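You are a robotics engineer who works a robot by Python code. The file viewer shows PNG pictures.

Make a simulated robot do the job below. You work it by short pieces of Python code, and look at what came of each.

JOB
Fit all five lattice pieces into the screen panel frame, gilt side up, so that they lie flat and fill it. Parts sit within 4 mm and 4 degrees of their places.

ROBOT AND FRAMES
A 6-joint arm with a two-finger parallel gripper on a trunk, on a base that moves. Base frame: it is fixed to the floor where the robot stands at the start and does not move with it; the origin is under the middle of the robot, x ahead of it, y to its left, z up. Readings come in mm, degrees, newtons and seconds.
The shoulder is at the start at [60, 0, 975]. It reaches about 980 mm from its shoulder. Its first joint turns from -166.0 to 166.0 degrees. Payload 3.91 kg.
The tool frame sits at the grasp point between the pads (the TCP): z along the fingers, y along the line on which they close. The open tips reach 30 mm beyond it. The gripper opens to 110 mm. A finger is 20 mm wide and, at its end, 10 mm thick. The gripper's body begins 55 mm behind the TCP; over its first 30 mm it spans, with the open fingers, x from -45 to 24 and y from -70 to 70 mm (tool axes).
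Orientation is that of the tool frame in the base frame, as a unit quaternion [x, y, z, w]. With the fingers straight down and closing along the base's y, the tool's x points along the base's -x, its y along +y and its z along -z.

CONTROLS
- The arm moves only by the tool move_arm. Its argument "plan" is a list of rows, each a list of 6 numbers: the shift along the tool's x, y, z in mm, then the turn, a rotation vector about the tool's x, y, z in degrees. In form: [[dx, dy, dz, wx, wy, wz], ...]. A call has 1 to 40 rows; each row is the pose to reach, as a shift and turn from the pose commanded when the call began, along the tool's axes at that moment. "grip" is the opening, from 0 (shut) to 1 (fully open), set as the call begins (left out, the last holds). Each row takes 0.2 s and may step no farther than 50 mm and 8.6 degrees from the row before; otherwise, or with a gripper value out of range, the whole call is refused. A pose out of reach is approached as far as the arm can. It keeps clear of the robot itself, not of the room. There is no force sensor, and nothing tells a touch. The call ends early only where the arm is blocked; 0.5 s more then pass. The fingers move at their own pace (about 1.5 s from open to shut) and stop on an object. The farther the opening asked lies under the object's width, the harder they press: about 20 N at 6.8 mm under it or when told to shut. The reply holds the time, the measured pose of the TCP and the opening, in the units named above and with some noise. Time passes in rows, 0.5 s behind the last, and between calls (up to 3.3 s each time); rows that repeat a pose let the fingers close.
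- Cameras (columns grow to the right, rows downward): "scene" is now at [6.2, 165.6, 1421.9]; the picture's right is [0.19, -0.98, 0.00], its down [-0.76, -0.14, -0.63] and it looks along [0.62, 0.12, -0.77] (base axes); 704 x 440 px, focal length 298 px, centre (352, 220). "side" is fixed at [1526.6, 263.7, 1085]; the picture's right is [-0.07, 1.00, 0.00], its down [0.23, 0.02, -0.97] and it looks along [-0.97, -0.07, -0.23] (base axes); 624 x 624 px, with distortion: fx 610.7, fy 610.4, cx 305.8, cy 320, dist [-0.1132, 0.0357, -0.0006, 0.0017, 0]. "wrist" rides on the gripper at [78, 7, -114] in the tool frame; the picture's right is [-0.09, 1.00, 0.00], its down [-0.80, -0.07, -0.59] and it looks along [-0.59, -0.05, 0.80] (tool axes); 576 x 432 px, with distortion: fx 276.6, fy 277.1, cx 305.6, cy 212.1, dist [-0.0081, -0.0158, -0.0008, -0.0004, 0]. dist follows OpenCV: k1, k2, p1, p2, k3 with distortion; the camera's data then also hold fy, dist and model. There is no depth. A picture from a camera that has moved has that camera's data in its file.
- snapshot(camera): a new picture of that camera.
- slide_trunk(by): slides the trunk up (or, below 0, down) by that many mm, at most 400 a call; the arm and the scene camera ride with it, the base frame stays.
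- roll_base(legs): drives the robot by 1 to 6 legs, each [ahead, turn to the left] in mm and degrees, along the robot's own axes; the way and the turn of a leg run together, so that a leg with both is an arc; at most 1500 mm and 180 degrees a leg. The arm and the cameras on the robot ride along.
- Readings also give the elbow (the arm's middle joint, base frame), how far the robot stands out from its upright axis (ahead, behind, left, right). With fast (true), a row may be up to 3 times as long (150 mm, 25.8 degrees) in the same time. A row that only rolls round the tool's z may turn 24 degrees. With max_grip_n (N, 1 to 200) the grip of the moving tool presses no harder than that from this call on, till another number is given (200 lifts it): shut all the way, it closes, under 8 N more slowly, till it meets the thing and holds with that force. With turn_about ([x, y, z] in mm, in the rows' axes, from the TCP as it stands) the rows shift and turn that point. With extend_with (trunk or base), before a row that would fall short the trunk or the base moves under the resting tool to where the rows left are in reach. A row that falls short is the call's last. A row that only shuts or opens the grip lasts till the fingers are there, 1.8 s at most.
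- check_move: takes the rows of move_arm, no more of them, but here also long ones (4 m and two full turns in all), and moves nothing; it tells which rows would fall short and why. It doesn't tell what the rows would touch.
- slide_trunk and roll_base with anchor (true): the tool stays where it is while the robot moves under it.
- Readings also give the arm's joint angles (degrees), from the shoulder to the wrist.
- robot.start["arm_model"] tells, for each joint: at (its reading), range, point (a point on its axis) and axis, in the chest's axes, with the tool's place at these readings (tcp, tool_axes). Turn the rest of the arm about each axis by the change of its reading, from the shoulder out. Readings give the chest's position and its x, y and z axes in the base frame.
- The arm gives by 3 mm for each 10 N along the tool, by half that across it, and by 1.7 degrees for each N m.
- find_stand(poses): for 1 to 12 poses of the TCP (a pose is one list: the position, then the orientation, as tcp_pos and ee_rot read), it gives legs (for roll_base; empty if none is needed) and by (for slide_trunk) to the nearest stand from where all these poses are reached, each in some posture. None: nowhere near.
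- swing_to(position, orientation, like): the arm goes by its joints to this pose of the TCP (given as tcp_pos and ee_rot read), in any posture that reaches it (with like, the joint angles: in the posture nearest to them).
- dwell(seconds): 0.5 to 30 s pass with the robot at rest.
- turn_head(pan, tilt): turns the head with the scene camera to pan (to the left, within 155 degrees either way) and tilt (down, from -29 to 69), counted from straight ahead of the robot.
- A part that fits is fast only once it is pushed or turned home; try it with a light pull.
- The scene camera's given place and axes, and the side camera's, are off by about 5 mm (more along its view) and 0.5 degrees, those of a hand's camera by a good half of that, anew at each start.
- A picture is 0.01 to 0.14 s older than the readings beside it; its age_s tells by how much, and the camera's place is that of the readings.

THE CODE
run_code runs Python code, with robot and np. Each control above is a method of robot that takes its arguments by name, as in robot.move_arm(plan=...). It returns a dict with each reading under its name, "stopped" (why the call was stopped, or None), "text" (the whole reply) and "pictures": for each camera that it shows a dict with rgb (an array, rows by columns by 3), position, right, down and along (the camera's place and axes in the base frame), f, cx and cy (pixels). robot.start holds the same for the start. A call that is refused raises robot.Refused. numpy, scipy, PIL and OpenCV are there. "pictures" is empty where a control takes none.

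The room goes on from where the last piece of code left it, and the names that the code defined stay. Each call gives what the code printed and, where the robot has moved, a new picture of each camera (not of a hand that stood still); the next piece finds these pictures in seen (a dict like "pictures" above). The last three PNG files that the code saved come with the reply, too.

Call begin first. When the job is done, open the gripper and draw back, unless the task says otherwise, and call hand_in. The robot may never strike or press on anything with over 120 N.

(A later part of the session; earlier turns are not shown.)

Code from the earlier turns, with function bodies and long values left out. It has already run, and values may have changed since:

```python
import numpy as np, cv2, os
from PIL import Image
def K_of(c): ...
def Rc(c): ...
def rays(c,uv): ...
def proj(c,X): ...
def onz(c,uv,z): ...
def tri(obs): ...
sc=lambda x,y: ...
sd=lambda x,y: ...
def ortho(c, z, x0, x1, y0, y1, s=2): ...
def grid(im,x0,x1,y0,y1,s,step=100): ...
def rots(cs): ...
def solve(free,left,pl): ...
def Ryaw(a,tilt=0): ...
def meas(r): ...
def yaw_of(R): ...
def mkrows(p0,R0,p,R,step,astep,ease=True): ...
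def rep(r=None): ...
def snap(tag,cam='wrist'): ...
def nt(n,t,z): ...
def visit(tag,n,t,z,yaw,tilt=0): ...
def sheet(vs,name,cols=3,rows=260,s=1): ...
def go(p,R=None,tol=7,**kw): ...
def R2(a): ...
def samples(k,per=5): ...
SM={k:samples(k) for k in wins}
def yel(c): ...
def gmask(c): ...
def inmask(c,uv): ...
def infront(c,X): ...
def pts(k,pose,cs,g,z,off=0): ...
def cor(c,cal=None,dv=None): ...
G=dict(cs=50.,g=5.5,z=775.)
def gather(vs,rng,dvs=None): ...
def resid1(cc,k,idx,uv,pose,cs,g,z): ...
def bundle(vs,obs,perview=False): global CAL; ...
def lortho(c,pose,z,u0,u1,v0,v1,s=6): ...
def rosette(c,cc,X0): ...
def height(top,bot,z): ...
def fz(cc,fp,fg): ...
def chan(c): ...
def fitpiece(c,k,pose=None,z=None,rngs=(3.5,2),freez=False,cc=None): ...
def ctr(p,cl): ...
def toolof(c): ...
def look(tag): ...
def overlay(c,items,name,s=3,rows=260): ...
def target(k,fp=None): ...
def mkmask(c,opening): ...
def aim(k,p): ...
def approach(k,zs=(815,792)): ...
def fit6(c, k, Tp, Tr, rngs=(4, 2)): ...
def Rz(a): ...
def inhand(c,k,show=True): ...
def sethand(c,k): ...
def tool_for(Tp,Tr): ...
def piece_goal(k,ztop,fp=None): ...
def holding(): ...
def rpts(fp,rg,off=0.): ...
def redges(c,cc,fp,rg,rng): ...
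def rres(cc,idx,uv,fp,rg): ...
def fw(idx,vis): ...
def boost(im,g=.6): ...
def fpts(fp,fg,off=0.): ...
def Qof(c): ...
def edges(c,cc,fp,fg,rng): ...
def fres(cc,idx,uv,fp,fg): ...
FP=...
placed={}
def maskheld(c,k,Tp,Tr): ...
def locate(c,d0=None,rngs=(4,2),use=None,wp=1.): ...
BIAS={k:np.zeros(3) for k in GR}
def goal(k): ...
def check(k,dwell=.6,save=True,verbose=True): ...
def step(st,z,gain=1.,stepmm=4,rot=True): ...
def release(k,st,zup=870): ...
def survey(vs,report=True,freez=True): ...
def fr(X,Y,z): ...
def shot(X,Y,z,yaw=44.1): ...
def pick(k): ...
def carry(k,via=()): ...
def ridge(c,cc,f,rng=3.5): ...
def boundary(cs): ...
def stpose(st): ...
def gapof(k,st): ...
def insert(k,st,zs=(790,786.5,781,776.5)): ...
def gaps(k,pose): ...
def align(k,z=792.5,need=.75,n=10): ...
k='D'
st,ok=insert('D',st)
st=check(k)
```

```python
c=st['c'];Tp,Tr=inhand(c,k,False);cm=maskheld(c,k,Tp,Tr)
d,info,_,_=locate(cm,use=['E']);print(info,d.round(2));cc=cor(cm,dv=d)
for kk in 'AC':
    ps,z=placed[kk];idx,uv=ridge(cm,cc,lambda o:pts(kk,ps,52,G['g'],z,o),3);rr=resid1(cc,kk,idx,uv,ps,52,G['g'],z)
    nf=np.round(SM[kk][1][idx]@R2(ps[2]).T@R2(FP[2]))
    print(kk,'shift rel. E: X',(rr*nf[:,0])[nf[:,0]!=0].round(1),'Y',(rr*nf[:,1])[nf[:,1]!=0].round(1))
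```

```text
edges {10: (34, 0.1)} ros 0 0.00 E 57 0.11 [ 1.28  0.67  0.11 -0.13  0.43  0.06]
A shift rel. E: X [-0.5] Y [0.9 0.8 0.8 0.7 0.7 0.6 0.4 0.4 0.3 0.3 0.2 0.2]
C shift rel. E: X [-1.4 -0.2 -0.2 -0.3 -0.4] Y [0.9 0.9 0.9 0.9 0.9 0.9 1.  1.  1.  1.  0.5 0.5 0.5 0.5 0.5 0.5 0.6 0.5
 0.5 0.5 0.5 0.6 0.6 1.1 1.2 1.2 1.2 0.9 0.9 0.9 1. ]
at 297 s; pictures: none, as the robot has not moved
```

```python
st,ok=insert('D',st,zs=(789,787,784.5,780.5,776.5));print(ok)
```

```text
OFFSET X 0.03 Y 0.26 ang -0.04 top z 789.11 tilt [ 0.25 -0.06]
      hand change 0.02 deg 0.00 mm
      gaps {'E-X': 2.28, 'B-Y': 2.58, 'F+Y': 1.58, 'E-Y': 2.01, 'C+X': 2.39, 'A-Y': 1.75}
   OFFSET X -0.08 Y -0.33 ang -0.06 top z 787.46 tilt [ 0.24 -0.11]
      hand change 0.02 deg 0.01 mm
      gaps {'E-X': 2.14, 'B-Y': 1.99, 'F+Y': 2.14, 'E-Y': 1.42, 'C+X': 2.52, 'A-Y': 1.15}
   OFFSET X 0.78 Y 0.18 ang -0.08 top z 784.01 tilt [ 0.21 -0.1 ]
      hand change 0.03 deg 0.00 mm
      gaps {'E-X': 2.99, 'B-Y': 2.51, 'F+Y': 1.59, 'E-Y': 1.94, 'C+X': 1.64, 'A-Y': 1.65}
   OFFSET X 0.64 Y -0.14 ang -0.10 top z 780.39 tilt [ 0.18 -0.14]
      hand change 0.04 deg 0.01 mm
      gaps {'E-X': 2.81, 'B-Y': 2.19, 'F+Y': 1.87, 'E-Y': 1.62, 'C+X': 1.78, 'A-Y': 1.31}
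   OFFSET X 0.46 Y 0.30 ang -0.07 top z 776.77 tilt [ 0.24 -0.16]
      hand change 0.06 deg 0.01 mm
      gaps {'E-X': 2.67, 'B-Y': 2.62, 'F+Y': 1.49, 'E-Y': 2.06, 'C+X': 1.97, 'A-Y': 1.78}
in hand: grasp pt [ 2.21  0.39 20.4 ] rot [ 0.65  0.03 -0.22] 89 0.044 world tilt [-0.04 -0.05]
   dv [-1.88  0.58 -0.46 -0.    0.07 -0.1 ] edges {10: (14, -0.0)} ros 0 0.00 A 9 0.58 C 40 0.15 E 46 0.15
   OFFSET X -0.44 Y -0.56 ang -0.11 top z 774.41 tilt [ 0.03 -0.05]
      gaps {'E-X': 1.74, 'B-Y': 1.77, 'F+Y': 2.27, 'E-Y': 1.21, 'C+X': 2.84, 'A-Y': 0.89}
      hand change 0.05 deg 0.01 mm
True
at 305 s; pictures: scene, wrist, side, a.png
```

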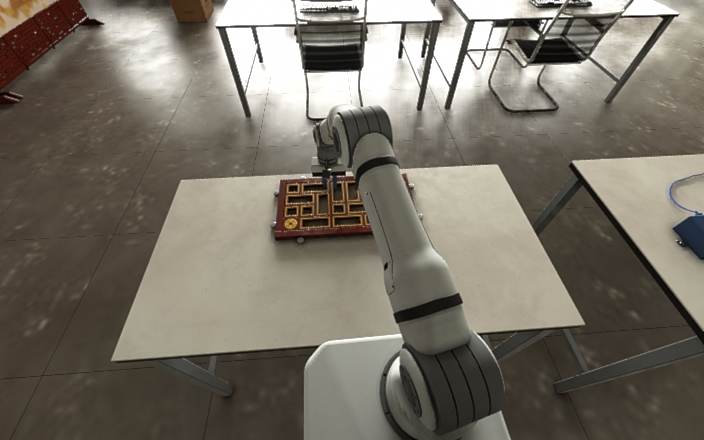

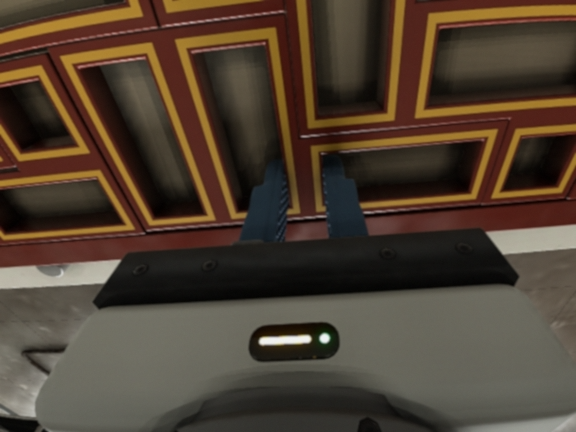

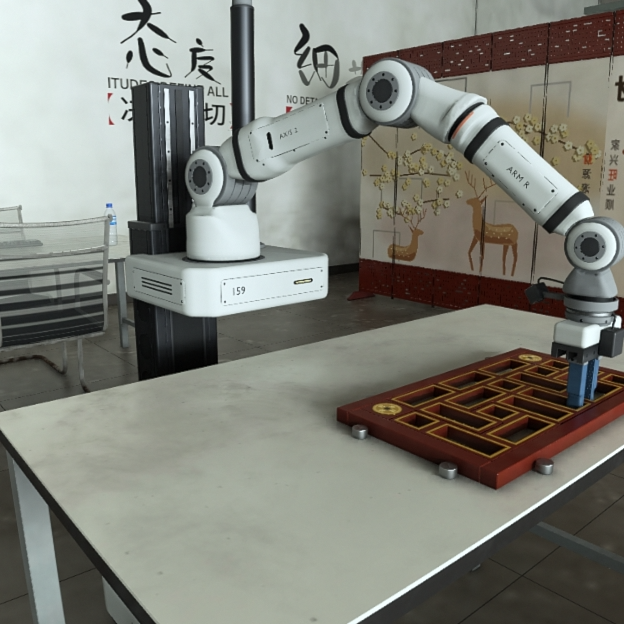

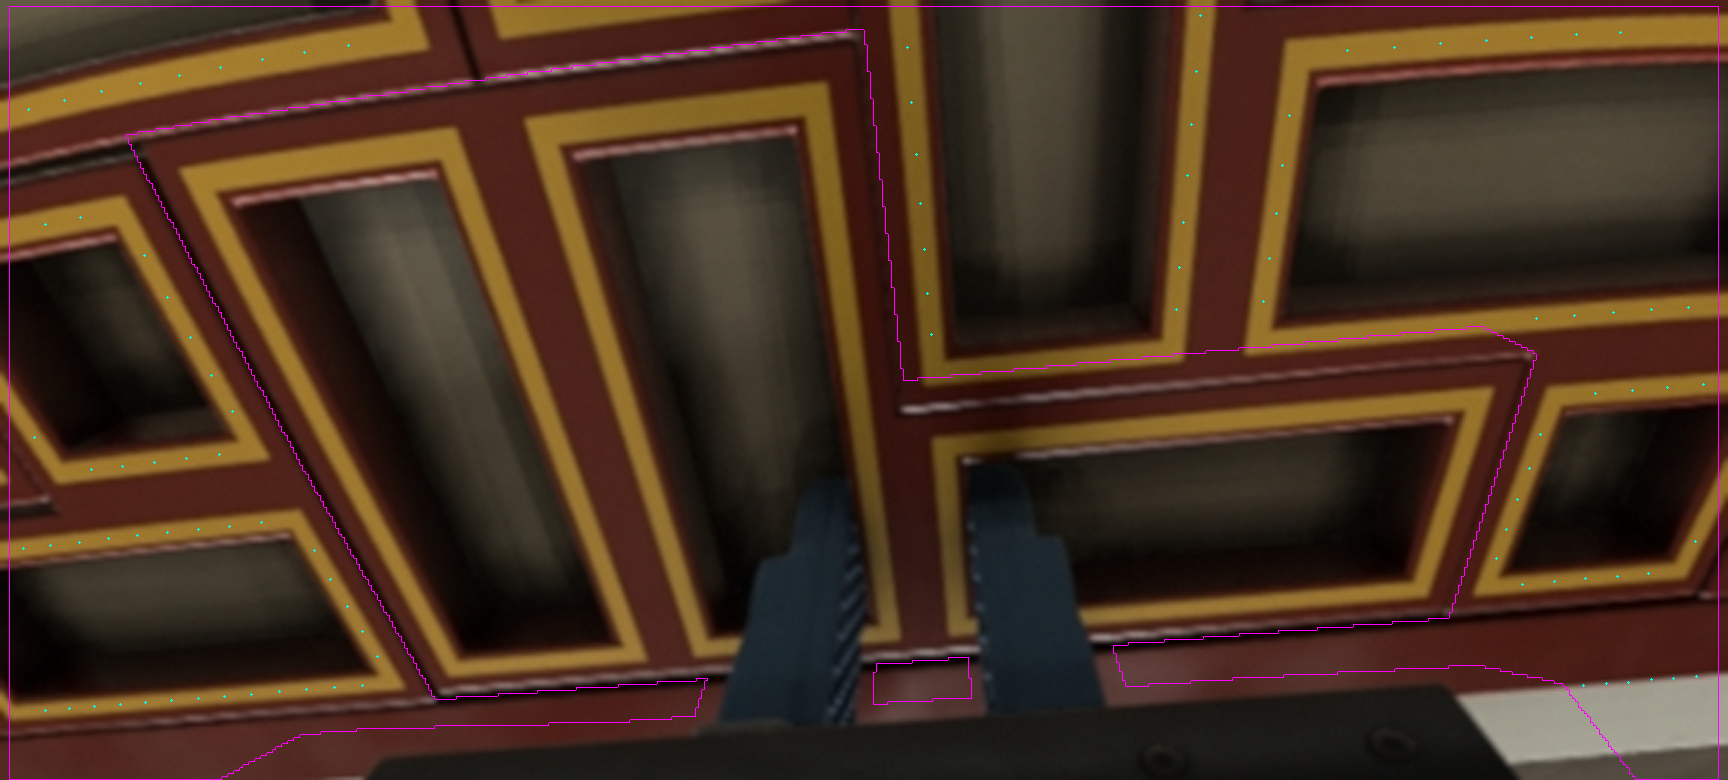

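```python
release('D',st)
sv=[shot(110,-110,900),shot(208,-150,960),shot(300,-110,900),shot(208,-70,900),shot(208,-170,900)]
dv=survey(sv);print(dv.round(2))
for kk in placed:
    ps,z=placed[kk];out=[]
    for v,d in zip(sv,dv):
        v2=dict(v);cc=cor(v,dv=d);_c=cor
        try:
            cor=lambda c_,cal=None,dv=None:cc
            Tp,Tr,n,sd_=fit6(v2,kk,np.r_[ps[:2],z],Rz(ps[2]),rngs=(2,))
            if n>65: out.append(round(float(np.degrees(np.linalg.norm(Tr[:2,2]))),2))
        except Exception as e: pass
        finally: cor=_c
    print(kk,'tilt deg',out)
go(nt(690,-130,1020),44.1,grip=1,hold=3);rep()
c=look('end')
Image.fromarray(boost(lortho(cor(sv[1],dv=dv[1]),FP,774.5,-35,451,-243,35,3),.8)).save('a.png')
```

```text
t 306.8 p [700.1 595.3 794.7] err [-1.5  0.2 -0.6] rot err [-0.09  0.04  0.03] yaw 43.90 open 38.4 J [-12.2, 66.5, 0.0, 63.7, 0.8, 49.7, 12.8]
t 309.3 p [700.7 595.4 870.3] err [-0.9  0.3  0.3] rot err [-0.09  0.04  0.03] yaw 43.90 open 38.4 J [-12.2, 59.4, 0.0, 65.4, 0.7, 54.9, 12.9]
B offset [ 0.08 -0.96] ang -0.01 top z 774.42 n 400
A offset [ 0.15 -0.89] ang 0.04 top z 774.42 n 473
C offset [0.91 0.47] ang -0.03 top z 774.51 n 402
E offset [ 0.72 -1.04] ang 0.02 top z 774.54 n 442
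D offset [ 0.24 -1.86] ang -0.01 top z 774.62 n 352
[[-0.46 -0.97  0.18  0.12  0.05 -0.03]
 [-1.58 -0.52  1.52  0.1  -0.07 -0.07]
 [-0.61 -0.37  0.5   0.09 -0.03 -0.01]
 [-0.72 -0.31  0.79  0.12 -0.09 -0.08]
 [-0.66 -0.32 -0.53  0.07 -0.04 -0.04]]
B tilt deg [0.12, 0.02, 0.05]
A tilt deg [0.15, 0.13, 0.13, 0.21, 0.08]
C tilt deg [0.11, 0.15, 0.15, 0.22]
E tilt deg [0.01, 0.11, 0.08, 0.02]
D tilt deg [0.11, 0.08, 0.07, 0.12]
t 321.4 p [ 586.5  388.4 1020. ] err [ 1. -0. -0.] rot err [ 0.3  -0.13 -0.05] yaw 44.05 open 110.1 J [-10.5, 17.9, 0.0, 115.9, 0.0, 45.8, 11.5]
at 321 s; pictures: scene, wrist, side, a.png
```

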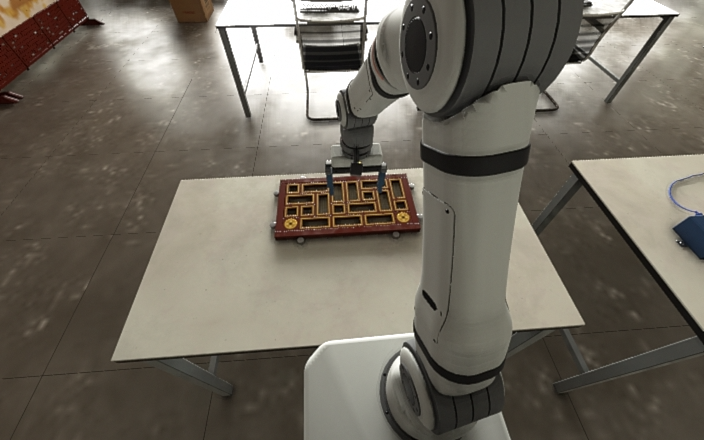

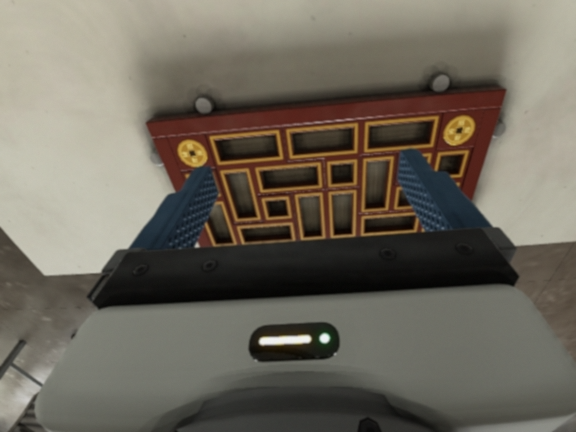

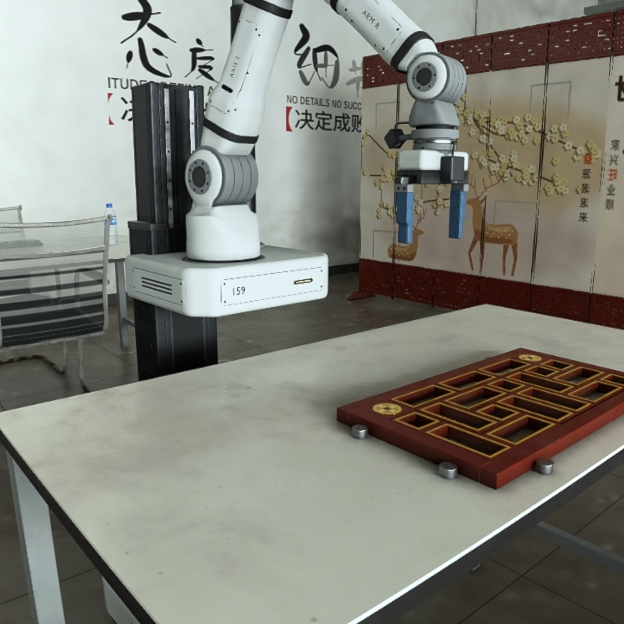

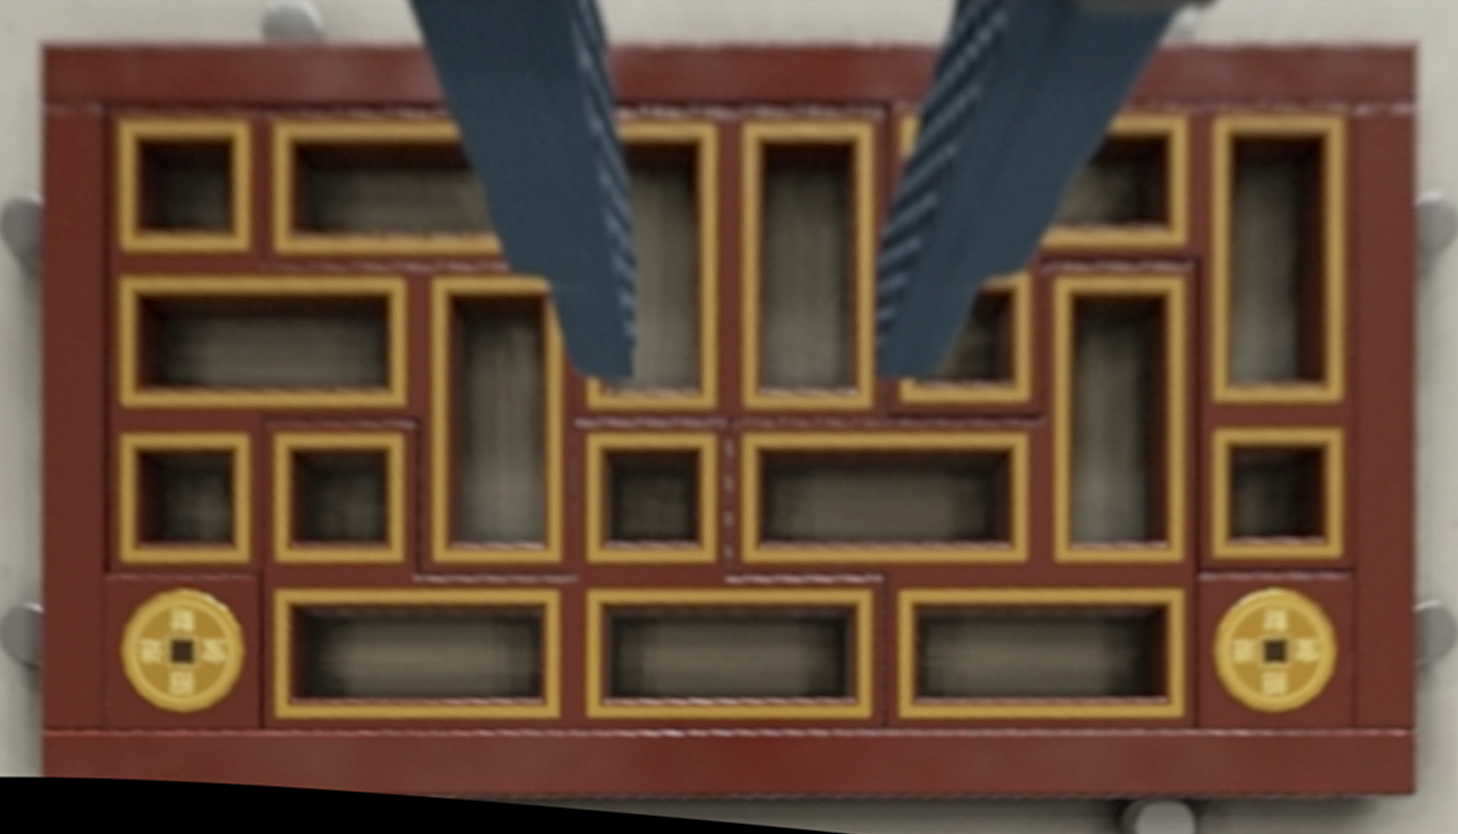

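Request:
hand_in()

```text
Handed in.
```

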